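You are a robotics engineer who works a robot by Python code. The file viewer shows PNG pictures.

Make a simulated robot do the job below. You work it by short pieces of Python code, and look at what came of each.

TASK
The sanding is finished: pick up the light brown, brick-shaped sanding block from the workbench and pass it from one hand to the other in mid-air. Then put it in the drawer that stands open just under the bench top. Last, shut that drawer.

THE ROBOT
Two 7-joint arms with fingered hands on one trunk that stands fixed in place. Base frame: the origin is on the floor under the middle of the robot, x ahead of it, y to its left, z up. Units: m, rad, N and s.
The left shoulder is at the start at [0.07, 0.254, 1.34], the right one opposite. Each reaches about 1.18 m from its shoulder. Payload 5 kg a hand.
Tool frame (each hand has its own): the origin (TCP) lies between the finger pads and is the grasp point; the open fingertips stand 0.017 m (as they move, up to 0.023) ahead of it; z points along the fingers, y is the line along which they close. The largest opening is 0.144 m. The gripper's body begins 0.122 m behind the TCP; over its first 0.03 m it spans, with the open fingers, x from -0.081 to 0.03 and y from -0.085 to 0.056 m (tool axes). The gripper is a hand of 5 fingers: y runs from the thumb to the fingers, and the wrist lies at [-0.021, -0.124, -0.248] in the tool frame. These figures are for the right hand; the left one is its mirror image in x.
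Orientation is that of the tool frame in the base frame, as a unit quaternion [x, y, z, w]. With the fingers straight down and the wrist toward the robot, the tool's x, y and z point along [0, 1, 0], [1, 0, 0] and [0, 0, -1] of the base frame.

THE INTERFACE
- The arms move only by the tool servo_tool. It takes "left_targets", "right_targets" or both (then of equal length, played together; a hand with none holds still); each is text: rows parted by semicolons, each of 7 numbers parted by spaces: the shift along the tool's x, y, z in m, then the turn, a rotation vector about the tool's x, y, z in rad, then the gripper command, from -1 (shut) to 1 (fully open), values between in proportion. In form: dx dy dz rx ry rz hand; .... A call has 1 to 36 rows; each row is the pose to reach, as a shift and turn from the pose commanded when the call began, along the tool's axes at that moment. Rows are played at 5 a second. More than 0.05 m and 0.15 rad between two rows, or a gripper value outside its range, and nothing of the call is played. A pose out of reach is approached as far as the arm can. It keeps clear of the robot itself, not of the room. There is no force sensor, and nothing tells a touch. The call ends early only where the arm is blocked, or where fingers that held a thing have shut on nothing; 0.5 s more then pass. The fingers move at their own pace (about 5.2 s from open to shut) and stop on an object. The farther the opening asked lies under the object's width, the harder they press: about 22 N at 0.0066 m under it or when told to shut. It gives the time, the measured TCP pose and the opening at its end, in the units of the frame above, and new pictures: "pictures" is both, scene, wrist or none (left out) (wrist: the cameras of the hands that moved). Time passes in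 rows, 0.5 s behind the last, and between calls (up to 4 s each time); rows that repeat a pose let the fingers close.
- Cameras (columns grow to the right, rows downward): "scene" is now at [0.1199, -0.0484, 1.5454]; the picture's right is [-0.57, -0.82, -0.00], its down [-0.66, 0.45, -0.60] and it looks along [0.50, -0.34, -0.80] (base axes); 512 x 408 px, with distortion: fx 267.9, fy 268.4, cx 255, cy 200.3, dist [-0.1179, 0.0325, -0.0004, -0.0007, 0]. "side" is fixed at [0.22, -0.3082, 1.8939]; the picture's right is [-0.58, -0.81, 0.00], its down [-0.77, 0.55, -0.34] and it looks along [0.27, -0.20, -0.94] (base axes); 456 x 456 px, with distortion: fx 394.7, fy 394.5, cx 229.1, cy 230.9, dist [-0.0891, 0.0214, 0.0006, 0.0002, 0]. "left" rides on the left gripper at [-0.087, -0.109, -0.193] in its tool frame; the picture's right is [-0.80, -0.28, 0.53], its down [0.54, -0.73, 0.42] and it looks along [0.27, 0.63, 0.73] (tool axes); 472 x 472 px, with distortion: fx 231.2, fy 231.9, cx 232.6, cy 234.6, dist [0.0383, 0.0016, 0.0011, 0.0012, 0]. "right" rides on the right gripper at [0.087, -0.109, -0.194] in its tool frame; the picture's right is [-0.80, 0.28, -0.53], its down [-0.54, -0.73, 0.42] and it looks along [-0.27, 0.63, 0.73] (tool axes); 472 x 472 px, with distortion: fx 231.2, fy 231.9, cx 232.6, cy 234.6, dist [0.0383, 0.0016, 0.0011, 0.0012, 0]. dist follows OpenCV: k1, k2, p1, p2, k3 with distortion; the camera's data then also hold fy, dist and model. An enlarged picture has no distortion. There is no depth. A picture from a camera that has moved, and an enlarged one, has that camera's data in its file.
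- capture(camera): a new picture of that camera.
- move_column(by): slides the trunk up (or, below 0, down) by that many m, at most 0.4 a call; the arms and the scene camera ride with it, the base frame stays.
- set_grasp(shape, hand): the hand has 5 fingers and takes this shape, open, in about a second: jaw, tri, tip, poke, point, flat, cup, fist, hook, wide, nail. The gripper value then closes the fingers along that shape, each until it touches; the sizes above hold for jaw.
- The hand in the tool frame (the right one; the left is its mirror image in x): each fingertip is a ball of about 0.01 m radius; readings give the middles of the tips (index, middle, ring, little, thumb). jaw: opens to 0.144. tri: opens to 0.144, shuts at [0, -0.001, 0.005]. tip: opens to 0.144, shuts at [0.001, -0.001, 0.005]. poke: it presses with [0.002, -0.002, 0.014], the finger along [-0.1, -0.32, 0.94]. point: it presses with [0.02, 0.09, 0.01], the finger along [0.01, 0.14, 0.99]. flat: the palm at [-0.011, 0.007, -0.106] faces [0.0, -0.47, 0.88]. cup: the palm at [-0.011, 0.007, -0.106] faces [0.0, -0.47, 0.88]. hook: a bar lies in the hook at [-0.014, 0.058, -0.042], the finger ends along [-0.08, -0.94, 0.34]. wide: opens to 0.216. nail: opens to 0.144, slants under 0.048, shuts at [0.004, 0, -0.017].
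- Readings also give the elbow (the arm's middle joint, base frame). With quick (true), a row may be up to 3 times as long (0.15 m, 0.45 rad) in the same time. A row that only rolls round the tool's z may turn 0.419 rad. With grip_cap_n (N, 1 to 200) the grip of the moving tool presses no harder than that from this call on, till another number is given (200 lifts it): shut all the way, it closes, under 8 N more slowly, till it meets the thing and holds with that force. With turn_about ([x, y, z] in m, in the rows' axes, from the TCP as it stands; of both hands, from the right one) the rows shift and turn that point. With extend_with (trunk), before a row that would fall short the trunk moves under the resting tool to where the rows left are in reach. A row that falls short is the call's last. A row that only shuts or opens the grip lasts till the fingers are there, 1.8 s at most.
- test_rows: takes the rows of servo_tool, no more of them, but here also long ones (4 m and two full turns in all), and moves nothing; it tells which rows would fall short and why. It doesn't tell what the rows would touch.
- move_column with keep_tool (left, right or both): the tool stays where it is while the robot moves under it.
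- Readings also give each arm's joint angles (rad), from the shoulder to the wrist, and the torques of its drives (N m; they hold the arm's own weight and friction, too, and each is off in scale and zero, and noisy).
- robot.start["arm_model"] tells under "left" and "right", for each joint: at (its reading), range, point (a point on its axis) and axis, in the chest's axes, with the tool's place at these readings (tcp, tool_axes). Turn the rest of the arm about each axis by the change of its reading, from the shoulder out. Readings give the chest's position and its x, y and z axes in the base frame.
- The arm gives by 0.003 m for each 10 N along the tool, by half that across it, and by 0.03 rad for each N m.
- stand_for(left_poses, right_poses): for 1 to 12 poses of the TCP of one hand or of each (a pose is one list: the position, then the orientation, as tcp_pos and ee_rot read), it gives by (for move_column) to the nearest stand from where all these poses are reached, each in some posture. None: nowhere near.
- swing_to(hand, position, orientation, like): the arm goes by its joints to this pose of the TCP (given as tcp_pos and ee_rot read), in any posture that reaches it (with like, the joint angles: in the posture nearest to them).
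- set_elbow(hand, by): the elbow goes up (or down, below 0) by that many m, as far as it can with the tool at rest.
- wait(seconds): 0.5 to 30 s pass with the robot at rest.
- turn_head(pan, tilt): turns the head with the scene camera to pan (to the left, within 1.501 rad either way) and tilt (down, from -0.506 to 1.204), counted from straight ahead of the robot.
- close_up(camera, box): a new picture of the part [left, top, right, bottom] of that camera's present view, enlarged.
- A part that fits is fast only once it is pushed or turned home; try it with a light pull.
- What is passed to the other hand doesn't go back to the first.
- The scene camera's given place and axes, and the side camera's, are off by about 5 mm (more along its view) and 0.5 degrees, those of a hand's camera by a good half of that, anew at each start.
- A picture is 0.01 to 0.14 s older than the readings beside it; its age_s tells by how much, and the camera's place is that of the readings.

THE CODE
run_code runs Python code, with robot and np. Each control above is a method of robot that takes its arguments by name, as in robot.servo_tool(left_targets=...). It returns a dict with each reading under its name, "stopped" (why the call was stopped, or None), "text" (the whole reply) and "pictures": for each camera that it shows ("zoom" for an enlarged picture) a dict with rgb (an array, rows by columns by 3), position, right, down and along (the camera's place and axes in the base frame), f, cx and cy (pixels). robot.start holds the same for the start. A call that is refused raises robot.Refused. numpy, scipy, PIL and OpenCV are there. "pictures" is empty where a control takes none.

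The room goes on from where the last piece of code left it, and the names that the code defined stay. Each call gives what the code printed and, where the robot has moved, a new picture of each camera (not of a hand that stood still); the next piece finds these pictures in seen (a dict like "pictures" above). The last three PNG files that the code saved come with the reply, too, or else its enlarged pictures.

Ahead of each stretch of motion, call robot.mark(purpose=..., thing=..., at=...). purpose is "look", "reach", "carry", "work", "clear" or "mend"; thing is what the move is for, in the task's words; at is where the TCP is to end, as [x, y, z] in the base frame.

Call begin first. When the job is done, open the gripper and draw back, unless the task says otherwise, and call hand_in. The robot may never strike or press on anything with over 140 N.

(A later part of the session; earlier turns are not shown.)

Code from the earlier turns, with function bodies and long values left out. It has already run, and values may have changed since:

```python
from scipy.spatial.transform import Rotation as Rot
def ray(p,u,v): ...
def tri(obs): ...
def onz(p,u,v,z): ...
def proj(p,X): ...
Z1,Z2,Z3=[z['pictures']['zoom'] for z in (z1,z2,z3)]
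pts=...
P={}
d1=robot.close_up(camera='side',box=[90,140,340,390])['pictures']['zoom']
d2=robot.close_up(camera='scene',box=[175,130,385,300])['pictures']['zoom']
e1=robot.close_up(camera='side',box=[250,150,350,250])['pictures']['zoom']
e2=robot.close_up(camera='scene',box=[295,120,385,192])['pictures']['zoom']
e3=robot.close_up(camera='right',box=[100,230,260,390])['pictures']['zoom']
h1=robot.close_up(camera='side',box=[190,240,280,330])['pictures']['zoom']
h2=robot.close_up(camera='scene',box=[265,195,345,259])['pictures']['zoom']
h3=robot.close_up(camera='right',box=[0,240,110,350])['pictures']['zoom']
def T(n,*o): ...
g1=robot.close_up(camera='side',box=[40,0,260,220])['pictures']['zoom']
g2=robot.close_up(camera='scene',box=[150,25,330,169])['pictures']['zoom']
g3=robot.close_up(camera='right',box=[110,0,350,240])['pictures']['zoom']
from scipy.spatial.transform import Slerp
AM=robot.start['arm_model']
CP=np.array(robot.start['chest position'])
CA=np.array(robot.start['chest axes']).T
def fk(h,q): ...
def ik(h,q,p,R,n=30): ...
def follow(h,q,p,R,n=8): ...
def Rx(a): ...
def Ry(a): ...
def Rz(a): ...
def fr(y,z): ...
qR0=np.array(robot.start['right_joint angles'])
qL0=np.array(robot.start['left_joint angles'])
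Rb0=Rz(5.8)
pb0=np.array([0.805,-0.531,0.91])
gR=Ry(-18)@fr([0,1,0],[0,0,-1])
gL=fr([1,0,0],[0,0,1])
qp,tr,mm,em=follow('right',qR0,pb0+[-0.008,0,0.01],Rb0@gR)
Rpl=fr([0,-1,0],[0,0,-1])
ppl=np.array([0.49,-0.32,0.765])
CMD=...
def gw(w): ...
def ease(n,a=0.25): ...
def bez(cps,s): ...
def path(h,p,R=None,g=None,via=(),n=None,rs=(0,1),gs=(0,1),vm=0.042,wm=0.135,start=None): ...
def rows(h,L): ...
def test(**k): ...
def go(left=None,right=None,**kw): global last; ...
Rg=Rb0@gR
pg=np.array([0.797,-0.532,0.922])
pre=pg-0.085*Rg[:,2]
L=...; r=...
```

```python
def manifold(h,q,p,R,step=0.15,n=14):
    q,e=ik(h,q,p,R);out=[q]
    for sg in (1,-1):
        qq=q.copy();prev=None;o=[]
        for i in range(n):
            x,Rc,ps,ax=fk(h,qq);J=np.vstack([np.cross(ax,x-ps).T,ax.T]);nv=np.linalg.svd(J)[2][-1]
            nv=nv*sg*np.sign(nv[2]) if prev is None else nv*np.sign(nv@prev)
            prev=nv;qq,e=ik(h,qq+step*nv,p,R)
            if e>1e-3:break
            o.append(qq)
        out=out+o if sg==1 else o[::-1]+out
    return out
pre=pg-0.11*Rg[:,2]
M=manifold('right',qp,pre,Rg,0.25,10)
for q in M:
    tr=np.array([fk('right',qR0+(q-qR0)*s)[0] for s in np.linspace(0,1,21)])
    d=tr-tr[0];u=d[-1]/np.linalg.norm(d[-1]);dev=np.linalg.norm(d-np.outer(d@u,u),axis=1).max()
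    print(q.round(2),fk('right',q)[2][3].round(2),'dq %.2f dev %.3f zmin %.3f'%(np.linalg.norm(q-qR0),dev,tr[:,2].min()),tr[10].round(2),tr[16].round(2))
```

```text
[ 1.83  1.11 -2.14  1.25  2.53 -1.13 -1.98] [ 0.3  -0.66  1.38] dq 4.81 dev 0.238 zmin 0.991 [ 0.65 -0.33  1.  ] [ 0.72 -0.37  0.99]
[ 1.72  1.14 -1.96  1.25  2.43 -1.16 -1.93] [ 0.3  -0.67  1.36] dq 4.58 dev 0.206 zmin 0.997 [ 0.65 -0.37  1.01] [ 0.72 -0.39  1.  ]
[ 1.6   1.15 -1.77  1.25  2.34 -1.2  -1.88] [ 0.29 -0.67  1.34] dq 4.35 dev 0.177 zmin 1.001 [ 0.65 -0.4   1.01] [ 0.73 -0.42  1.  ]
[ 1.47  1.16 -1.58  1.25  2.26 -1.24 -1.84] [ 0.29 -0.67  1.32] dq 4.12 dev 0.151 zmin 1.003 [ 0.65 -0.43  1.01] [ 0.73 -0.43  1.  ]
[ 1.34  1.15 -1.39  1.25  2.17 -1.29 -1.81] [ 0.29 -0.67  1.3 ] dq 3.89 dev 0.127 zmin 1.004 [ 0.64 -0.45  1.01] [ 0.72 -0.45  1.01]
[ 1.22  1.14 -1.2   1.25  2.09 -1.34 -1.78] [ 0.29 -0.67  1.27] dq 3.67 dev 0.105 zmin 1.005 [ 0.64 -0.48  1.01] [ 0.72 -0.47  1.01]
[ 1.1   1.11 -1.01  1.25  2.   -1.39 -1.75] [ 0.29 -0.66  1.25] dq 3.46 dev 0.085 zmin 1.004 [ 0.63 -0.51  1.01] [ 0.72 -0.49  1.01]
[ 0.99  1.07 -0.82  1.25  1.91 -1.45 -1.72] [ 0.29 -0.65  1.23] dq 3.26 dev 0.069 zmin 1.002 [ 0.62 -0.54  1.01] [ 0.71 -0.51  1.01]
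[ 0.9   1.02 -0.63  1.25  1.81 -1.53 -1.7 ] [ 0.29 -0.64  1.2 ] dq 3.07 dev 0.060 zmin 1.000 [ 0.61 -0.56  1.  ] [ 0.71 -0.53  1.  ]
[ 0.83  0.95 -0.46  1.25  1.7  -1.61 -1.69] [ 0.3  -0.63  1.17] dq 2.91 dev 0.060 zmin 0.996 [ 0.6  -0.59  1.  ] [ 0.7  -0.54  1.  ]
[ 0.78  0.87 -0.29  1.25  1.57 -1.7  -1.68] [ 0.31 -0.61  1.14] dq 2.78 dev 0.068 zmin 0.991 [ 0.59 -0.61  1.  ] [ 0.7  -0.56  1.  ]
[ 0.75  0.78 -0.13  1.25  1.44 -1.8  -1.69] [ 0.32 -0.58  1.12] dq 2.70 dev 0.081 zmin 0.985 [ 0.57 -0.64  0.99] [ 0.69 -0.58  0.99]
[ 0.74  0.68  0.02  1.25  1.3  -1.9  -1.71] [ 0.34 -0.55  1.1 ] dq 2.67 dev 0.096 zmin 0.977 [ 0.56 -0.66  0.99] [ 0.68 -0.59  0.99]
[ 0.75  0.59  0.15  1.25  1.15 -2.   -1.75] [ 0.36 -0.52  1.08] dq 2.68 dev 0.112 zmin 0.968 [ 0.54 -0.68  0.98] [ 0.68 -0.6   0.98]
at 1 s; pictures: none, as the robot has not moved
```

```python
pre=pg-0.125*Rg[:,2]
ql,_=ik('right',[1.1,1.11,-1.01,1.25,2.0,-1.39,-1.75],pre,Rg)
tips=np.array([[0.012,0.081,0.005],[-0.013,0.082,0.006],[0,-0.083,0.003],[-0.082,0.04,-0.05]])
zs=[]
for s in np.linspace(0,1,11):
    x,R,ps,_=fk('right',qR0+(ql-qR0)*s);w=x+tips@R.T;zs.append(w[:,2].min());print(round(s,1),x.round(3),w[:,2].min().round(3),w[:,0].max().round(3),ps[3].round(2))
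if min(zs)>0.98:
    robot.mark(purpose='reach',thing='sanding block',at=pre.tolist())
    r=robot.swing_to(hand='right',position=pre.tolist(),orientation=Rot.from_matrix(Rg).as_quat().tolist(),like=ql.tolist());print(r['text'],r['stopped'])
    CMD['right']=[pre,Rg,1.0];print(pre,Rot.from_matrix(Rg).as_quat())
```

```text
0.0 [ 0.428 -0.666  1.1  ] 1.094 0.51 [-0.07 -0.65  1.13]
0.1 [ 0.472 -0.634  1.069] 1.063 0.554 [-0.02 -0.65  1.11]
0.2 [ 0.515 -0.599  1.046] 1.041 0.595 [ 0.02 -0.66  1.1 ]
0.3 [ 0.557 -0.565  1.031] 1.023 0.638 [ 0.07 -0.66  1.1 ]
0.4 [ 0.595 -0.534  1.021] 1.01 0.682 [ 0.12 -0.66  1.1 ]
0.5 [ 0.63  -0.509  1.016] 1.003 0.718 [ 0.16 -0.66  1.12]
0.6 [ 0.662 -0.492  1.014] 1.001 0.748 [ 0.19 -0.66  1.14]
0.7 [ 0.69  -0.486  1.015] 1.003 0.771 [ 0.23 -0.66  1.16]
0.8 [ 0.716 -0.49   1.02 ] 1.01 0.79 [ 0.25 -0.66  1.19]
0.9 [ 0.739 -0.507  1.028] 1.021 0.805 [ 0.27 -0.66  1.22]
1.0 [ 0.759 -0.536  1.041] 1.032 0.817 [ 0.28 -0.66  1.26]
t: 8.4
left_tcp_pos: [0.8071, -0.1033, 1.1878]
left_ee_rot: [0.707, 0.707, 0.0, -0.001]
left_width: 0.1437
left_shape: jaw
left_fingertips: [[-0.0094, 0.0812, 0.0047], [0.0158, 0.0817, 0.0064], [0.0386, 0.0834, -0.0004], [0.0612, 0.0799, -0.0261], [-0.0002, -0.0823, 0.0036]]
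left_joint angles: [1.23, 0.049, -0.88, 1.532, 0.489, -1.861, 0.929]
left_joint torques: [41.14, -5.38, 15.28, 8.39, -2.82, 2.23, -0.57]
left_elbow: [0.5201, 0.2481, 1.2053]
right_tcp_pos: [0.7577, -0.5349, 1.0401]
right_ee_rot: [-0.05, 0.987, 0.009, 0.154]
right_width: 0.1421
right_shape: tri
right_fingertips: [[0.0133, 0.0807, 0.0046], [-0.0129, 0.0824, 0.0063], [-0.035, -0.0103, -0.0777], [-0.051, -0.012, -0.087], [-0.0003, -0.083, 0.0033]]
right_joint angles: [1.063, 1.129, -0.923, 1.3, 1.974, -1.421, -1.703]
right_joint torques: [37.29, 13.67, 23.79, 1.54, 2.33, 0.49, -0.52]
right_elbow: [0.2758, -0.6673, 1.2505]
trunk travel left (down, up): [-0.438, 0.502]
chest position: [0.008, -0.0034, 1.3399]
chest axes: [[1.0, 0.0, -0.0061], [0.0, 1.0, 0.003], [0.0061, -0.003, 1.0]]
head pan, tilt: [-0.602, 0.916] None
[ 0.7586 -0.5359  1.0409] [-0.05    0.9864  0.0079  0.1562]
at 8 s; pictures: scene, right, side
```

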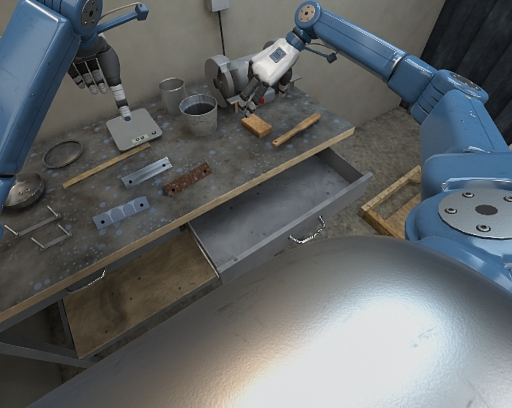

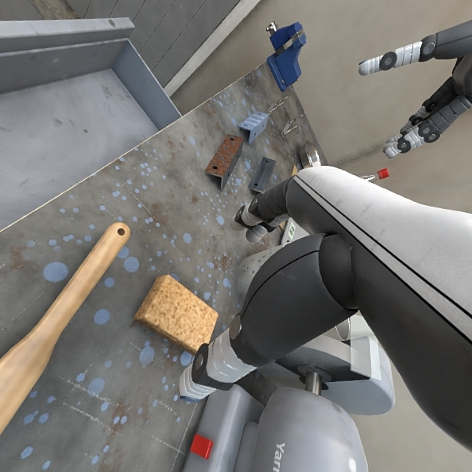

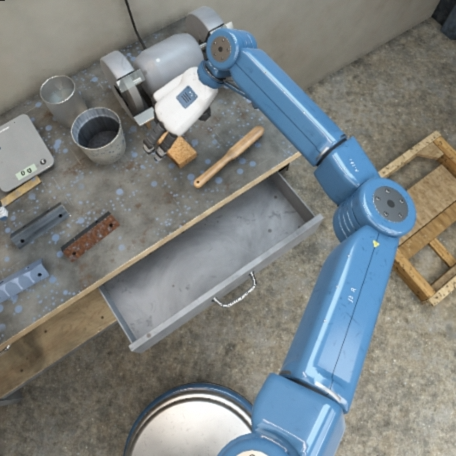

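```python
S1=dict(seen)
Z4=robot.close_up(camera='right',box=[80,215,250,385])['pictures']['zoom']
for k,v in P.items():print(k,proj(Z4,v))
test(right=[(pg,Rg,0),(pg-0.15*Rg[:,2],Rg,0),(np.array([0.62,-0.2,1.2]),Rx(90)@gR,0)])
```

```text
A [[382.8272 268.8114]]
B [[345.8866 377.4815]]
C [[182.3277 277.3272]]
D [[245.4034 159.8787]]
Db [[218.1416 168.9917]]
Cb [[154.3292 282.5727]]
hole [[121.4137  46.3091]]
spot [[ 66.7881 283.2247]]
spot2 [[260.5365 175.3928]]
every row is in reach
right fingertips at the last pose, as now bent (base frame): [[0.609, -0.191, 1.281], [0.634, -0.198, 1.282], [0.629, -0.285, 1.19], [0.642, -0.298, 1.188], [0.621, -0.197, 1.117]]
at 8 s; pictures: scene, side, 032_zoom.png
```

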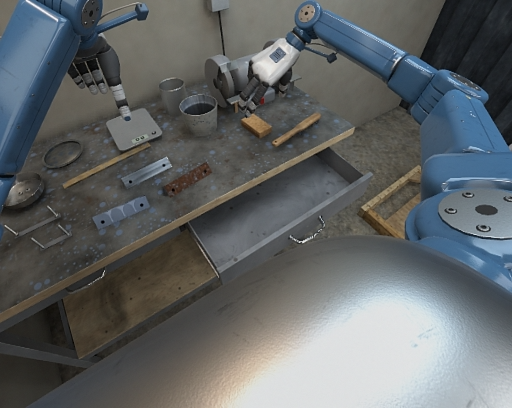

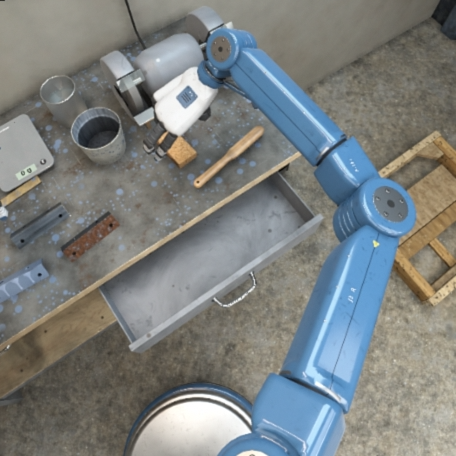

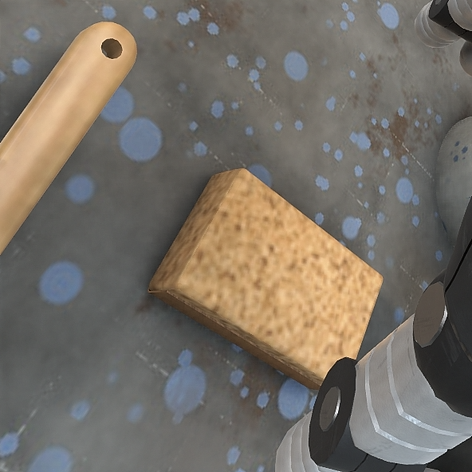

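```python
from scipy.optimize import least_squares
def cor(p,c):
    B=np.stack([p['right'],p['down'],p['along']],1);B2=B@Rot.from_rotvec(c[3:]).as_matrix()
    q=dict(p);q['position']=p['position']+B@c[:3];q['right'],q['down'],q['along']=B2.T;return q
OB={}
for k,v in pts.items():OB[k]=[(c,p,*q) for c,p,q in zip(('side','scene','right'),(Z1,Z2,Z3),v) if q]
for k,q in dict(A=(384,277),C=(176,288),D=(244,167),Db=(215,174),Cb=(148,291),hole=(112,48),spot=(61,282)).items():OB[k].append(('right',Z4,*q))
OB['spot3']=[('side',Z1,233,329),('scene',Z2,299,316),('right',Z4,140,138)]
OB['spot4']=[('side',Z1,67,360),('scene',Z2,136,338),('right',Z4,296,66)]
OB['spot5']=[('side',Z1,62,218),('scene',Z2,47,243),('right',Z4,404,189),('right',Z3,132,120)]
OB['spot6']=[('side',Z1,251,172),('right',Z4,185,388),('right',Z3,331,351)]
OB['f1']=[('side',e1,115,216),('scene',e2,184,296),('right',e3,271,177)]
OB['f2']=[('side',e1,89,368),('scene',e2,177,411),('right',e3,134,215)]
OB['hr']=[('side',h1,311,168),('scene',h2,344,143),('right',h3,214,277)]
OB['hl']=[('side',h1,125,299),('scene',h2,157,265)]
OB['hm']=[('side',h1,262,291),('scene',h2,305,257)]
OB['rest']=[('side',g1,251,247),('scene',g2,271,219),('right',g3,203,196)]
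OB['switch']=[('side',g1,307,222),('scene',g2,317,226),('right',g3,255,281),('right',S1['right'],202,446)]
OB['ftl']=[('side',d1,78,383),('scene',d2,110,337),('right',S1['right'],126,18)]
OB['ftr']=[('side',e1,333,311),('scene',e2,434,309)]
cams=['side','scene','right'];keys=list(OB)
X0=np.array([tri([o[1:] for o in OB[k]])[0] for k in keys])
def res(x):
    C={c:x[6*i:6*i+6] for i,c in enumerate(cams)};X=x[19:].reshape(-1,3);r=[]
    for c in cams:
        s=0.55 if c=='right' else 1;r+=list(C[c]/(s*np.array([.004,.004,.007,.007,.007,.007])))
    for k,Xk in zip(keys,X):
        for c,p,u,v in OB[k]:r+=list((proj(cor(p,C[c]),Xk)[0]-[u,v])/p['f']/0.002)
        if k.startswith('spot'):r.append((Xk[2]-x[18])/0.0005)
    return np.array(r)
s=least_squares(res,np.r_[np.zeros(18),0.895,X0.ravel()],loss='soft_l1')
CC={c:s.x[6*i:6*i+6] for i,c in enumerate(cams)};XX=dict(zip(keys,s.x[19:].reshape(-1,3)))
print(CC,s.cost,'bench',s.x[18],np.sqrt(np.linalg.inv(s.jac.T@s.jac)[18,18]))
for k in keys:print(k,XX[k])
print('centre',sum(XX[k] for k in 'ABCD')/4)
```

```text
{'side': array([-0.0006, -0.0008,  0.0009,  0.0035, -0.0025, -0.0045]), 'scene': array([ 0.0024, -0.0005,  0.0008,  0.0043,  0.0055,  0.0036]), 'right': array([0.0013, 0.0001, 0.0049, 0.0006, 0.0001, 0.0042])} 90.16008198251468 bench 0.9004361605816581 0.004638407785290187
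A [ 0.8558 -0.4988  0.9275]
B [ 0.8605 -0.5583  0.9289]
C [ 0.7545 -0.5698  0.9264]
D [ 0.7489 -0.5083  0.9263]
Db [ 0.7485 -0.5089  0.9024]
Cb [ 0.7552 -0.5703  0.9018]
hole [ 0.6655 -0.5178  0.9407]
spot [ 0.7222 -0.5869  0.9004]
spot2 [ 0.7716 -0.4942  0.9004]
spot3 [ 0.7086 -0.5198  0.9004]
spot4 [ 0.7514 -0.4233  0.9004]
spot5 [ 0.8648 -0.4334  0.9005]
spot6 [ 0.7974 -0.5923  0.9004]
f1 [ 0.564  -0.7304  0.7531]
f2 [ 0.4855 -0.6467  0.7542]
hr [ 0.4022 -0.5123  0.8036]
hl [ 0.4021 -0.3856  0.7998]
hm [ 0.3621 -0.4495  0.8013]
rest [ 0.8693 -0.5285  0.9997]
switch [ 0.9126 -0.6403  0.9281]
ftl [ 0.4037 -0.1336  0.8556]
ftr [ 0.4031 -0.7632  0.8607]
centre [ 0.8049 -0.5338  0.9273]
at 8 s; pictures: none, as the robot has not moved
```

```python
gR=Ry(-16)@fr([0,1,0],[0,0,-1]);Rb0=Rz(5.6);Rg=Rb0@gR;pg=np.array([0.798,-0.5345,0.927])
robot.mark(purpose='reach',thing='sanding block',at=pg.tolist())
r=go(right=path('right',pg,Rg,gw(0.088),n=8,gs=(0,0.6)))
robot.close_up(camera='scene',box=[210,70,310,150]);robot.close_up(camera='right',box=[140,160,380,400])
```

```text
t: 10.5
left_tcp_pos: [0.8069, -0.1034, 1.188]
left_ee_rot: [0.707, 0.707, 0.0, -0.001]
left_width: 0.1437
left_shape: jaw
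left_fingertips: [[-0.0094, 0.0812, 0.0047], [0.0158, 0.0817, 0.0064], [0.0386, 0.0834, -0.0004], [0.0612, 0.0799, -0.0261], [-0.0002, -0.0823, 0.0036]]
left_joint angles: [1.23, 0.049, -0.88, 1.534, 0.487, -1.861, 0.93]
left_joint torques: [41.12, -5.95, 15.61, 7.87, -2.92, 2.44, -0.42]
left_elbow: [0.5201, 0.2481, 1.2053]
right_tcp_pos: [0.7966, -0.5335, 0.9273]
right_ee_rot: [-0.048, 0.989, 0.007, 0.14]
right_width: 0.085
right_shape: tri
right_fingertips: [[0.0121, 0.0546, 0.005], [-0.0115, 0.0528, 0.0052], [-0.0342, -0.0102, -0.0788], [-0.0515, -0.012, -0.0879], [0.0009, -0.0527, 0.0042]]
right_joint angles: [1.012, 0.977, -0.967, 1.063, 1.93, -1.375, -1.852]
right_joint torques: [40.56, 13.44, 22.16, 3.27, 2.27, 0.17, -0.47]
right_elbow: [0.323, -0.6272, 1.2061]
right joints allow a turn about the tool's z of: [1.222, -1.396]
trunk travel left (down, up): [-0.438, 0.502]
chest position: [0.0082, -0.0033, 1.3402]
chest axes: [[1.0, 0.0, -0.0062], [0.0, 1.0, 0.0029], [0.0062, -0.0029, 1.0]]
head pan, tilt: [-0.602, 0.916]
stopped None
right err [-0.0014  0.001   0.0003] [ 0.0006 -0.002  -0.0007]
at 10 s; pictures: scene, right, side, 036_zoom.png, 037_zoom.png
```

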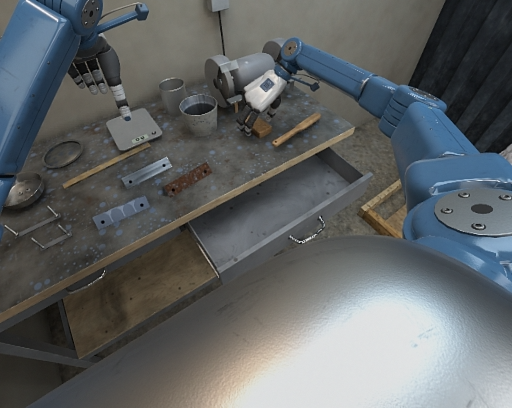

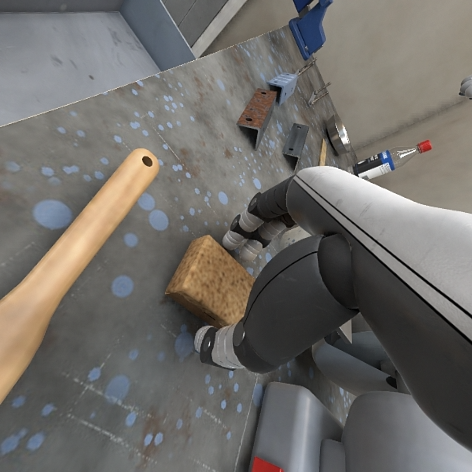

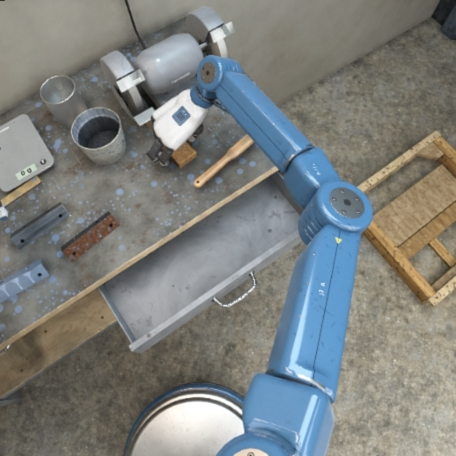

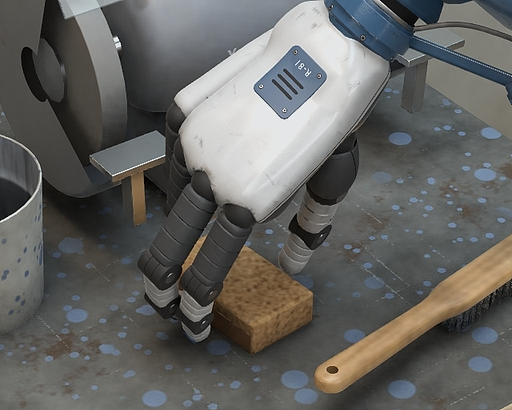

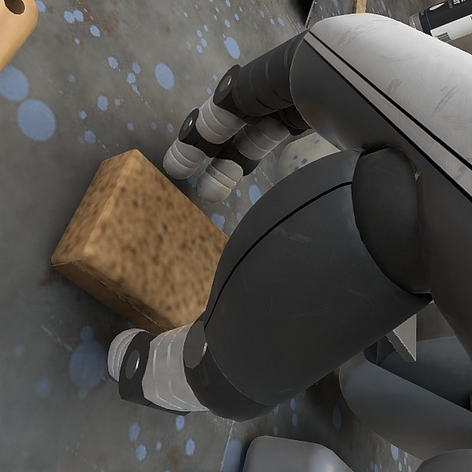

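```python
S2=dict(seen)
Z5=robot.close_up(camera='right',box=[140,160,380,400])['pictures']['zoom']
for k,q in dict(C=(80,259),D=(137,149),Db=(102,160),Cb=(51,264),spot3=(37,119)).items():OB[k].append(('right',Z5,*q))
for k,q in dict(spot=(122,286),hole=(147,161),spot6=(184,343)).items():OB[k].append(('right',S2['right'],*q))
s=least_squares(res,s.x,loss='soft_l1')
CC={c:s.x[6*i:6*i+6] for i,c in enumerate(cams)};XX=dict(zip(keys,s.x[19:].reshape(-1,3)))
print(CC,s.cost,'bench',s.x[18],np.sqrt(np.linalg.inv(s.jac.T@s.jac)[18,18]))
for k in keys:print(k,XX[k])
print('centre',sum(XX[k] for k in 'ABCD')/4)
def tipsw(r,h):return np.array(r[h+'_tcp_pos'])+np.array(r[h+'_fingertips'])@Rot.from_quat(r[h+'_ee_rot']).as_matrix().T
print(tipsw(last,'right'));print(proj(cor(Z5,CC['right']),tipsw(last,'right')))
```

```text
{'side': array([-0.0007, -0.0007, -0.0004,  0.0043, -0.0019, -0.0061]), 'scene': array([ 0.0028, -0.0002, -0.0004,  0.0052,  0.0056,  0.0025]), 'right': array([-0.0003, -0.    ,  0.0032,  0.0011,  0.0061,  0.0003])} 97.64305113048755 bench 0.9014271947237399 0.0032230438999149257
A [ 0.8562 -0.499   0.9285]
B [ 0.8607 -0.5586  0.93  ]
C [ 0.7552 -0.5704  0.9258]
D [ 0.7496 -0.5085  0.927 ]
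Db [ 0.7484 -0.5094  0.903 ]
Cb [ 0.7551 -0.5707  0.9038]
hole [ 0.6656 -0.5183  0.9406]
spot [ 0.7224 -0.5876  0.9014]
spot2 [ 0.7714 -0.4946  0.9014]
spot3 [ 0.7092 -0.5202  0.9014]
spot4 [ 0.7515 -0.4236  0.9014]
spot5 [ 0.8651 -0.4333  0.9015]
spot6 [ 0.7974 -0.5924  0.9015]
f1 [ 0.5653 -0.7328  0.7521]
f2 [ 0.4862 -0.6486  0.7535]
hr [ 0.4021 -0.5136  0.8033]
hl [ 0.402  -0.3865  0.7996]
hm [ 0.3621 -0.4507  0.8011]
rest [ 0.8692 -0.5283  1.001 ]
switch [ 0.913  -0.6407  0.9294]
ftl [ 0.4034 -0.134   0.8552]
ftr [ 0.4034 -0.7646  0.8612]
centre [ 0.8054 -0.5341  0.9278]
[[ 0.7811 -0.4801  0.9192]
 [ 0.8039 -0.4797  0.9255]
 [ 0.8085 -0.5426  1.0125]
 [ 0.8227 -0.5431  1.026 ]
 [ 0.802  -0.5859  0.923 ]]
[[180.9534 158.6926]
 [212.0261 182.833 ]
 [347.7328 259.5903]
 [399.3644 279.9305]
 [131.9414 355.1235]]
at 10 s; pictures: 039_zoom.png
```

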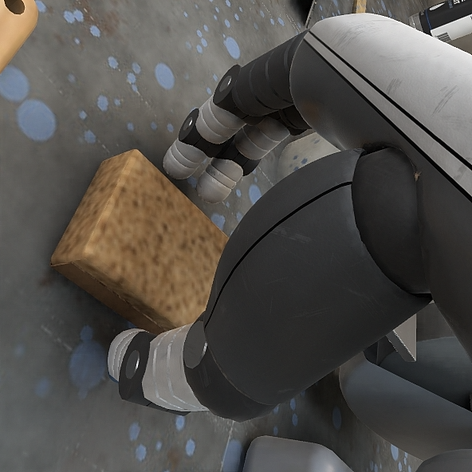

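```python
gR=Ry(-14.5)@fr([0,1,0],[0,0,-1]);Rg=Rb0@gR;pg=np.array([0.799,-0.5355,0.920])
robot.mark(purpose='reach',thing='sanding block',at=pg.tolist())
L=path('right',pg,Rg,gw(0.075),n=2)+[(pg,Rg,gw(0.045))]*2
r=go(right=L,grip_cap_n=15)
print(tipsw(r,'right'))
robot.close_up(camera='scene',box=[210,70,310,150]);Z6=robot.close_up(camera='right',box=[140,160,380,400])['pictures']['zoom']
```

```text
t: 12.3
left_tcp_pos: [0.807, -0.1034, 1.1878]
left_ee_rot: [0.707, 0.707, 0.0, -0.001]
left_width: 0.1437
left_shape: jaw
left_fingertips: [[-0.0094, 0.0812, 0.0047], [0.0158, 0.0817, 0.0064], [0.0386, 0.0834, -0.0004], [0.0612, 0.0799, -0.0261], [-0.0002, -0.0823, 0.0036]]
left_joint angles: [1.23, 0.049, -0.88, 1.532, 0.487, -1.861, 0.929]
left_joint torques: [41.78, -5.87, 15.28, 8.2, -3.01, 2.31, -0.52]
left_elbow: [0.5176, 0.2459, 1.2043]
right_tcp_pos: [0.7995, -0.5352, 0.9214]
right_ee_rot: [-0.049, 0.991, 0.008, 0.127]
right_width: 0.059
right_shape: tri
right_fingertips: [[0.012, 0.0427, 0.0052], [-0.0117, 0.0404, 0.0054], [-0.0365, -0.0073, -0.0923], [-0.0524, -0.0082, -0.0987], [0.0005, -0.0368, 0.0039]]
right_joint angles: [1.025, 0.953, -0.974, 1.018, 1.922, -1.401, -1.855]
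right_joint torques: [38.43, 13.47, 20.81, 2.34, 1.85, -0.01, -0.65]
right_elbow: [0.3302, -0.6172, 1.2044]
right joints allow a turn about the tool's z of: [1.222, -1.396]
trunk travel left (down, up): [-0.438, 0.502]
chest position: [0.008, -0.003, 1.3402]
chest axes: [[1.0, 0.0, -0.0061], [0.0, 1.0, 0.0027], [0.0061, -0.0027, 1.0]]
head pan, tilt: [-0.602, 0.916]
stopped None
right err [0.0005 0.0003 0.0014] [ 0.0036 -0.0017  0.0015]
[[ 0.785  -0.4937  0.9135]
 [ 0.8081 -0.4937  0.9193]
 [ 0.8122 -0.5416  1.0199]
 [ 0.826  -0.5412  1.0301]
 [ 0.8036 -0.5718  0.9174]]
at 12 s; pictures: scene, right, side, 041_zoom.png, 042_zoom.png
```

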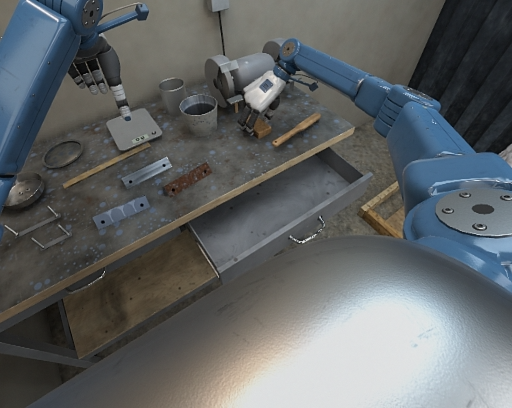

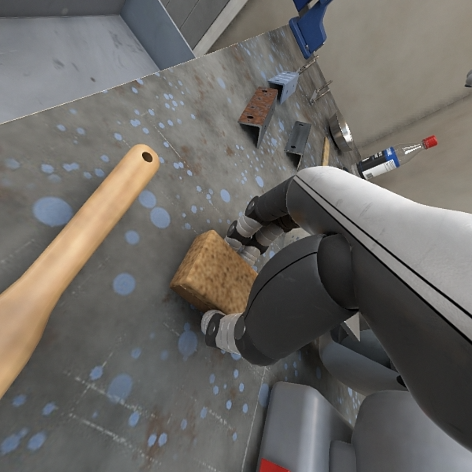

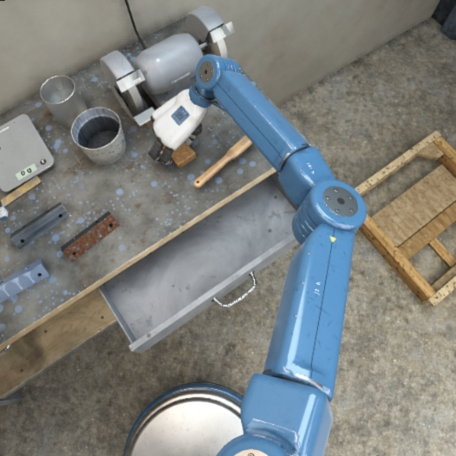

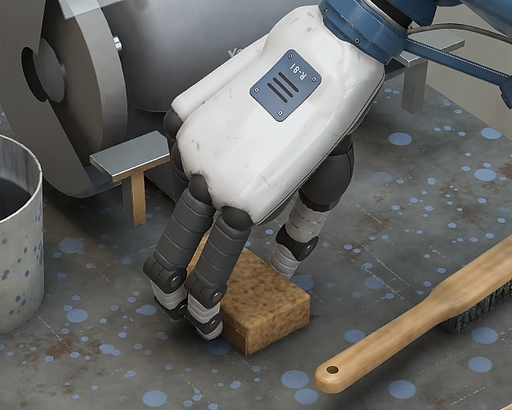

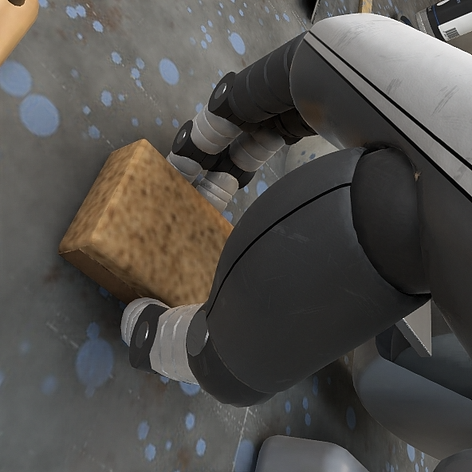

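```python
def pose(r,h):return np.array(r[h+'_tcp_pos']),Rot.from_quat(r[h+'_ee_rot']).as_matrix()
pR,RR=pose(last,'right')
pb=np.array([0.8054,-0.5325,0.915]);Rb_=Rz(4.5)
b_in=RR.T@(pb-pR);Rb_in=RR.T@Rb_;print(b_in,Rot.from_matrix(Rb_in).as_rotvec())
for ph,yaw,roll,pitch in (([0.62,-0.18,1.2],-15,90,0),([0.62,-0.18,1.2],-15,90,20),([0.62,-0.18,1.2],-15,105,0),([0.64,-0.15,1.2],0,90,0)):
    print('---',ph,yaw,roll,pitch)
    ph=np.array(ph);Rb=Rz(yaw)@Rx(roll-90)@Ry(pitch)@Rx(90)
    RRh=Rb@Rb_in.T;pRh=ph-RRh@b_in;RLh=Rb@gL;pLpre=ph-0.10*RLh[:,2]
    LR=path('right',pRh,RRh,via=[pg-0.12*Rg[:,2],pg-0.26*Rg[:,2]],rs=(0.25,1))
    LL=path('left',pLpre,RLh,n=len(LR))
    print(len(LR),robot.test_rows(right_targets=rows('right',LR))['text'].split('\n')[0])
    Rpl=Ry(-8)@fr([0,-1,0],[0,0,-1]);ppl=np.array([0.50,-0.32,0.77])
    print(robot.test_rows(left_targets=rows('left',LL+[(ph,RLh,1),(pLpre,RLh,1),(ppl+[-0.02,0,0.22],Rpl,1),(ppl,Rpl,1)]))['text'].split('\n')[0])
    print(robot.test_rows(right_targets=rows('right',LR+LR[-1:]),left_targets=rows('left',LL+[(ph,RLh,1)]))['text'].split('\n')[0])
```

```text
[-0.0043  0.0021  0.0077] [ 0.0293 -2.8864 -0.0088]
--- [0.62, -0.18, 1.2] -15 90 0
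26 every row is in reach
every row is in reach
every row is in reach
--- [0.62, -0.18, 1.2] -15 90 20
26 every row is in reach
every row is in reach
every row is in reach
--- [0.62, -0.18, 1.2] -15 105 0
26 every row is in reach
every row is in reach
every row is in reach
--- [0.64, -0.15, 1.2] 0 90 0
27 every row is in reach
every row is in reach
every row is in reach
at 12 s; pictures: scene, side
```

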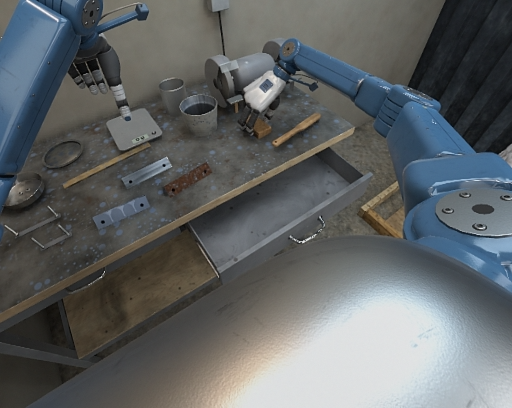

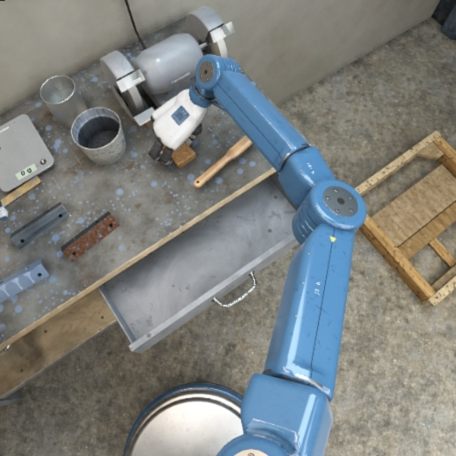

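```python
ph=np.array([0.62,-0.19,1.2]);Rb=Rz(-15)@Rx(5)@Ry(10)@Rx(90)
RRh=Rb@Rb_in.T;pRh=ph-RRh@b_in;RLh=Rb@gL;pLpre=ph-0.10*RLh[:,2]
LR=path('right',pRh,RRh,via=[pg-0.12*Rg[:,2],pg-0.26*Rg[:,2]],rs=(0.25,1))
LL=path('left',pLpre,RLh,n=len(LR))
test(left=LL,right=LR)
robot.mark(purpose='carry',thing='sanding block',at=pRh.tolist())
robot.set_grasp(shape='tri',hand='left')
r=go(left=LL,right=LR)
Z7=robot.close_up(camera='right',box=[140,160,380,400])['pictures']['zoom']
```

```text
every row is in reach
left fingertips at the last pose, as now bent (base frame): [[0.722, -0.118, 1.204], [0.719, -0.116, 1.18], [0.718, -0.108, 1.157], [0.719, -0.079, 1.138], [0.564, -0.076, 1.224]]
right fingertips at the last pose, as now bent (base frame): [[0.609, -0.19, 1.242], [0.63, -0.201, 1.237], [0.597, -0.291, 1.18], [0.607, -0.304, 1.177], [0.609, -0.186, 1.162]]
t: 19.3
left_tcp_pos: [0.6457, -0.0934, 1.2094]
left_ee_rot: [-0.545, -0.499, 0.568, -0.362]
left_width: 0.1421
left_shape: tri
left_fingertips: [[-0.0128, 0.081, 0.005], [0.012, 0.0813, 0.0058], [0.0353, -0.0102, -0.0779], [0.0519, -0.0121, -0.0875], [-0.0002, -0.0823, 0.0036]]
left_joint angles: [0.513, 0.333, -0.435, 2.053, 1.197, -0.993, 1.269]
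left_joint torques: [28.46, -0.78, 11.81, 12.52, -0.22, 3.91, -0.66]
left_elbow: [0.3153, 0.3913, 0.9683]
right_tcp_pos: [0.6134, -0.1931, 1.1984]
right_ee_rot: [0.235, 0.648, 0.714, 0.123]
right_width: 0.0577
right_shape: tri
right_fingertips: [[0.0112, 0.0403, 0.0056], [-0.0127, 0.0398, 0.005], [-0.0369, -0.007, -0.0921], [-0.0516, -0.0081, -0.101], [0.0005, -0.0371, 0.0042]]
right_joint angles: [-0.038, 0.335, 0.127, 2.061, 2.475, -0.752, -1.377]
right_joint torques: [19.68, 8.42, 12.06, 14.27, 1.99, -0.4, -0.66]
right_elbow: [0.0883, -0.4116, 0.8969]
left joints allow a turn about the tool's z of: [3.665, -2.793]
right joints allow a turn about the tool's z of: [1.571, -2.618]
trunk travel left (down, up): [-0.438, 0.502]
chest position: [0.0059, -0.0008, 1.3399]
chest axes: [[1.0, 0.0001, -0.0042], [-0.0001, 1.0, 0.0007], [0.0042, -0.0007, 1.0]]
head pan, tilt: [-0.602, 0.916]
stopped None
left err [-0.0001  0.0004  0.0007] [ 0.0049 -0.0019 -0.0003]
right err [0.0012 0.0013 0.0001] [ 0.0035  0.0046 -0.0036]
at 19 s; pictures: scene, right, left, side, 060_zoom.png
```

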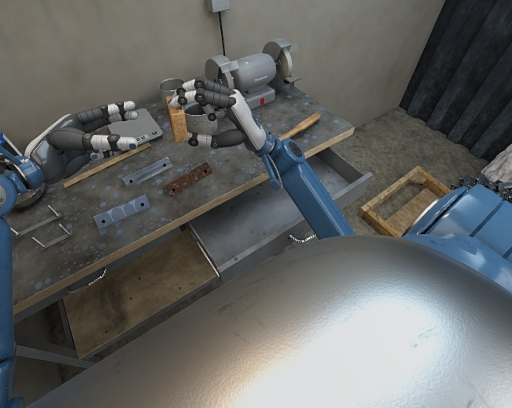

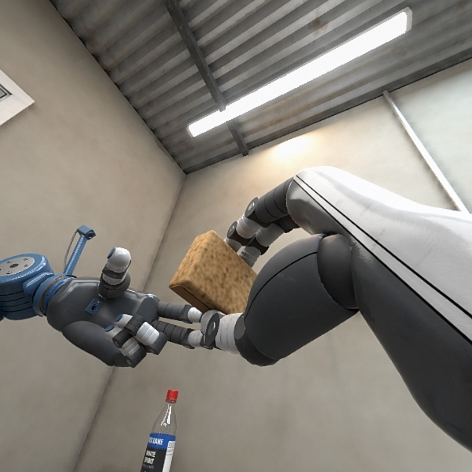

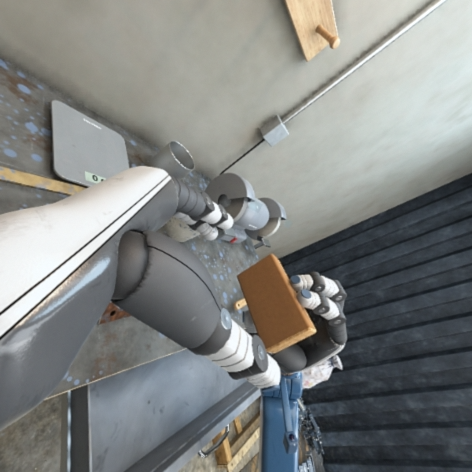

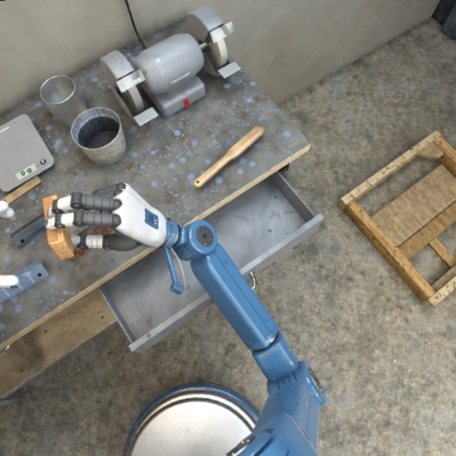

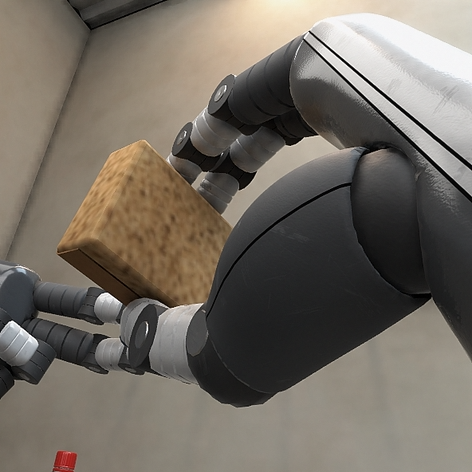

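```python
H1=robot.close_up(camera='left',box=[220,235,350,365])['pictures']['zoom']
H2=robot.close_up(camera='scene',box=[135,75,235,155])['pictures']['zoom']
H3=robot.close_up(camera='side',box=[20,180,120,280])['pictures']['zoom']
cn={'A':(1,1,1),'B':(1,-1,1),'C':(-1,-1,1),'D':(-1,1,1),'Ab':(1,1,-1),'Bb':(1,-1,-1),'Cb':(-1,-1,-1),'Db':(-1,1,-1)}
pR,RR=pose(last,'right');pbn=pR+RR@b_in;Rbn=RR@Rb_in;hs=np.array([0.054,0.031,0.0135])
for k,v in cn.items():
    X=pbn+Rbn@(hs*v);print(k,proj(H1,X).round(),proj(cor(H2,CC['scene']),X).round(),proj(cor(H3,CC['side']),X).round(),proj(cor(Z7,CC['right']),X).round())
```

```text
A [[224. 102.]] [[223. 109.]] [[163.  69.]] [[265. 256.]]
B [[ 99. 177.]] [[244. 236.]] [[211. 150.]] [[243. 360.]]
C [[201. 446.]] [[281. 337.]] [[248. 344.]] [[ 91. 241.]]
D [[363. 368.]] [[260. 199.]] [[199. 273.]] [[144. 136.]]
Ab [[196.  78.]] [[163. 115.]] [[98. 86.]] [[229. 261.]]
Bb [[ 66. 159.]] [[188. 243.]] [[151. 166.]] [[203. 360.]]
Cb [[167. 442.]] [[218. 346.]] [[184. 363.]] [[ 55. 250.]]
Db [[339. 358.]] [[191. 207.]] [[130. 293.]] [[110. 151.]]
at 19 s; pictures: 062_zoom.png, 063_zoom.png, 064_zoom.png
```

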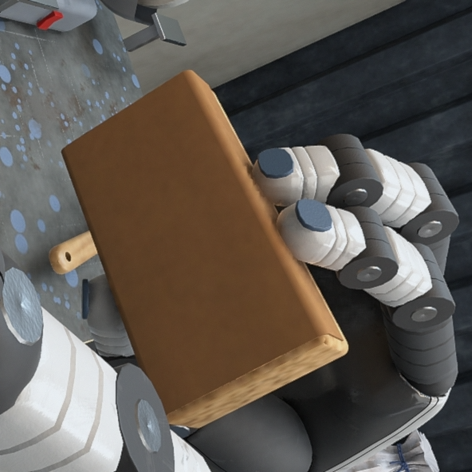

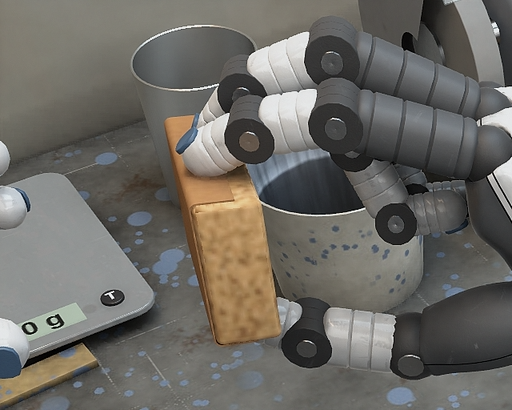

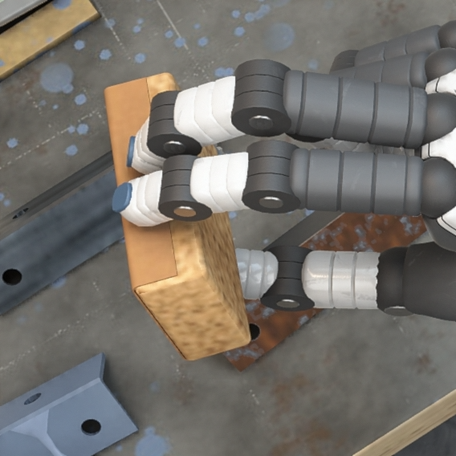

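```python
ob=[('left',H1,'Ab',190,68),('left',H1,'Bb',60,150),('left',H1,'Db',327,334),('left',H1,'D',351,350),
('scene',H2,'Ab',164,118),('scene',H2,'Db',190,207),('scene',H2,'D',260,196),('scene',H2,'C',282,337),('scene',H2,'Cb',217,346),
('side',H3,'Ab',104,87),('side',H3,'A',172,70),('side',H3,'Db',133,290),('side',H3,'Cb',187,362),('side',H3,'C',252,343),('side',H3,'D',205,270),
('right',Z7,'D',146,137),('right',Z7,'Db',109,153),('right',Z7,'Cb',55,252),('right',Z7,'C',90,243)]
def rb(x):
    R=Rbn@Rot.from_rotvec(x[3:6]).as_matrix();p=pbn+Rbn@x[:3];C={c:CC.get(c,np.zeros(6))+x[9+6*i:15+6*i] for i,c in enumerate(cams+['left'])}
    r=list(x[:3]/0.003)+list(x[6:9]/0.002)
    for i,c in enumerate(cams+['left']):r+=list(x[9+6*i:15+6*i]/(np.array([.002,.002,.003,.003,.003,.003])*(1.4 if c=='left' else 1)))
    for c,pic,k,u,v in ob:r+=list((proj(cor(pic,C[c]),p+R@((hs+x[6:9])*cn[k]))[0]-[u,v])/2.5)
    return np.array(r)
sb=least_squares(rb,np.zeros(33));print(sb.cost,sb.x[:6],2*(hs+sb.x[6:9]),sb.x[9:].reshape(4,6))
pbn=pbn+Rbn@sb.x[:3];Rbn=Rbn@Rot.from_rotvec(sb.x[3:6]).as_matrix();hs=hs+sb.x[6:9];CC['left']=sb.x[27:]
RLh=Rbn@gL;pLh=pbn+RLh@np.array([0,-0.0005,-0.0055]);print(pLh)
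if np.abs(sb.x[:3]).max()<0.006 and np.abs(sb.x[3:6]).max()<0.08:
    robot.mark(purpose='reach',thing='sanding block',at=pLh.tolist())
    r=go(left=path('left',pLh,RLh,n=7))
    robot.close_up(camera='left',box=[140,160,380,400]);robot.close_up(camera='scene',box=[135,75,235,155]);robot.close_up(camera='side',box=[10,170,130,290])
```

```text
3.337979251305032 [ 0.0011 -0.0006  0.0003  0.0032 -0.008  -0.0089] [0.1067 0.0623 0.0281] [[-0.0007 -0.0002 -0.0006  0.0004 -0.0012 -0.    ]
 [-0.0001 -0.0001 -0.0002  0.0003 -0.0003  0.0006]
 [ 0.0007  0.0004  0.0002 -0.0002  0.0004 -0.0001]
 [ 0.001   0.0026 -0.0033 -0.0018  0.0006 -0.0005]]
[ 0.6231 -0.1838  1.1998]
t: 21.2
left_tcp_pos: [0.6218, -0.1835, 1.2022]
left_ee_rot: [-0.545, -0.499, 0.573, -0.354]
left_width: 0.1421
left_shape: tri
left_fingertips: [[-0.0128, 0.081, 0.005], [0.012, 0.0813, 0.0058], [0.0353, -0.0102, -0.0779], [0.0519, -0.0121, -0.0875], [-0.0002, -0.0823, 0.0036]]
left_joint angles: [0.525, 0.204, -0.557, 2.046, 1.005, -0.986, 1.367]
left_joint torques: [27.37, -6.41, 10.95, 14.12, -0.4, 4.02, -0.76]
left_elbow: [0.3302, 0.3306, 0.9558]
right_tcp_pos: [0.6132, -0.1933, 1.1989]
right_ee_rot: [0.235, 0.648, 0.714, 0.123]
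right_width: 0.0577
right_shape: tri
right_fingertips: [[0.0112, 0.0403, 0.0056], [-0.0127, 0.0398, 0.005], [-0.0369, -0.007, -0.0921], [-0.0516, -0.0081, -0.101], [0.0005, -0.0371, 0.0042]]
right_joint angles: [-0.038, 0.335, 0.127, 2.063, 2.473, -0.749, -1.375]
right_joint torques: [20.59, 7.62, 12.12, 13.82, 1.99, -0.43, -0.62]
right_elbow: [0.0883, -0.4116, 0.8969]
left joints allow a turn about the tool's z of: [3.84, -2.618]
trunk travel left (down, up): [-0.438, 0.502]
chest position: [0.0059, -0.0013, 1.3398]
chest axes: [[1.0, 0.0, -0.0042], [0.0, 1.0, 0.0011], [0.0042, -0.0011, 1.0]]
head pan, tilt: [-0.602, 0.916]
stopped None
left err [-0.0013  0.0003  0.0024] [ 0.001  -0.0019 -0.0019]
at 21 s; pictures: scene, left, side, 066_zoom.png, 067_zoom.png, 068_zoom.png
```

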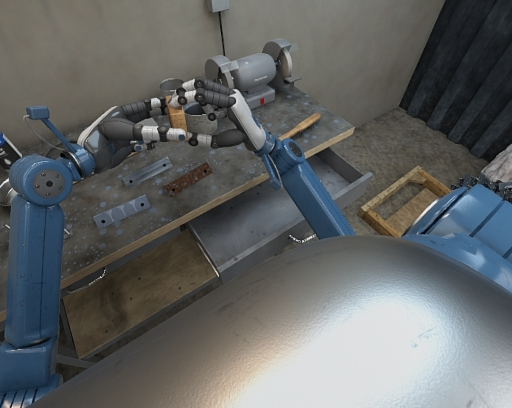

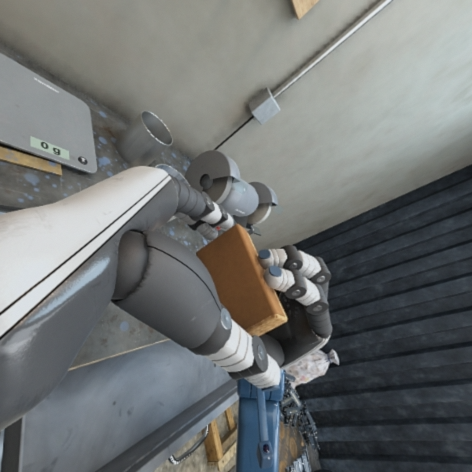

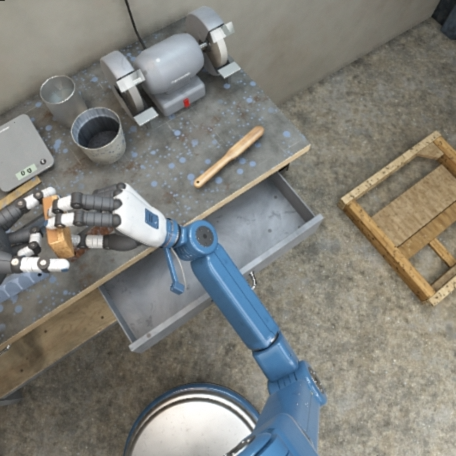

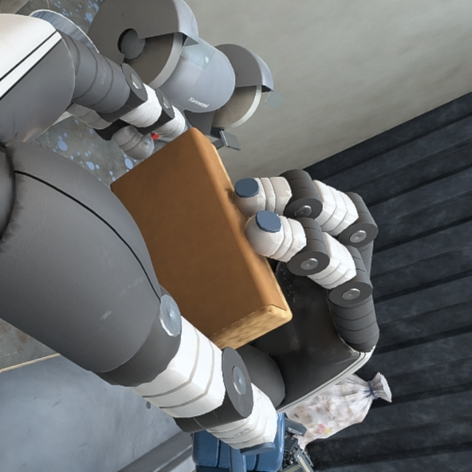

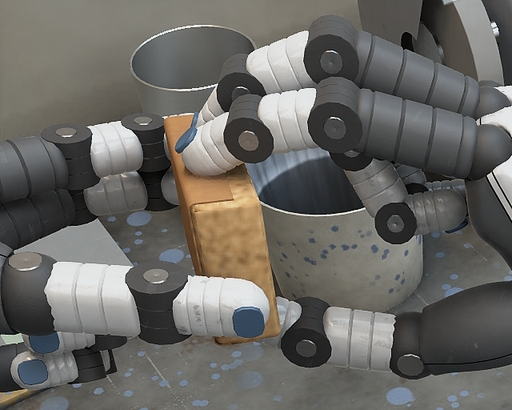

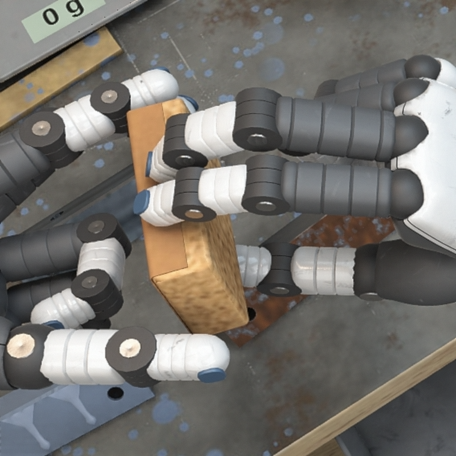

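```python
print((tipsw(last,'left')-pbn)@Rbn)
r=go(left=[(pLh,RLh,gw(0.092))]*2,grip_cap_n=15)
print((tipsw(last,'left')-pbn)@Rbn)
H4=robot.close_up(camera='left',box=[140,160,380,400])['pictures']['zoom'];robot.close_up(camera='scene',box=[135,75,235,155]);robot.close_up(camera='side',box=[10,170,130,290])
```

```text
[[ 0.0787  0.015  -0.0005]
 [ 0.0791 -0.0098  0.0003]
 [-0.0123 -0.0331 -0.0836]
 [-0.0141 -0.0497 -0.0932]
 [-0.0845  0.0021 -0.0021]]
t: 23.3
left_tcp_pos: [0.6223, -0.1835, 1.202]
left_ee_rot: [-0.545, -0.5, 0.572, -0.354]
left_width: 0.1049
left_shape: tri
left_fingertips: [[-0.0123, 0.0645, 0.0056], [0.0131, 0.0634, 0.005], [0.0352, -0.0091, -0.0889], [0.0516, -0.0082, -0.0968], [-0.0007, -0.0619, 0.0037]]
left_joint angles: [0.525, 0.204, -0.557, 2.046, 1.005, -0.986, 1.367]
left_joint torques: [28.42, -5.83, 9.81, 15.57, 0.24, 4.17, -0.83]
left_elbow: [0.3302, 0.3306, 0.9558]
right_tcp_pos: [0.6111, -0.1952, 1.1977]
right_ee_rot: [0.234, 0.649, 0.714, 0.123]
right_width: 0.0577
right_shape: tri
right_fingertips: [[0.0112, 0.0403, 0.0056], [-0.0127, 0.0398, 0.005], [-0.0369, -0.007, -0.0921], [-0.0516, -0.0081, -0.101], [0.0005, -0.0371, 0.0042]]
right_joint angles: [-0.04, 0.335, 0.127, 2.063, 2.473, -0.75, -1.375]
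right_joint torques: [20.66, 8.69, 12.27, 12.53, 1.65, 0.44, -0.75]
right_elbow: [0.0902, -0.4109, 0.9025]
left joints allow a turn about the tool's z of: [3.84, -2.618]
trunk travel left (down, up): [-0.438, 0.502]
chest position: [0.0058, -0.0013, 1.3398]
chest axes: [[1.0, 0.0, -0.0042], [0.0, 1.0, 0.0011], [0.0042, -0.0011, 1.0]]
head pan, tilt: [-0.602, 0.916]
stopped None
left err [-0.0008  0.0003  0.0022] [ 0.0031 -0.0023 -0.0001]
[[ 0.0628  0.0143 -0.0001]
 [ 0.0617 -0.0111 -0.0008]
 [-0.0108 -0.0329 -0.0948]
 [-0.0099 -0.0493 -0.1027]
 [-0.0636  0.0026 -0.002 ]]
at 23 s; pictures: scene, left, side, 071_zoom.png, 072_zoom.png, 073_zoom.png
```

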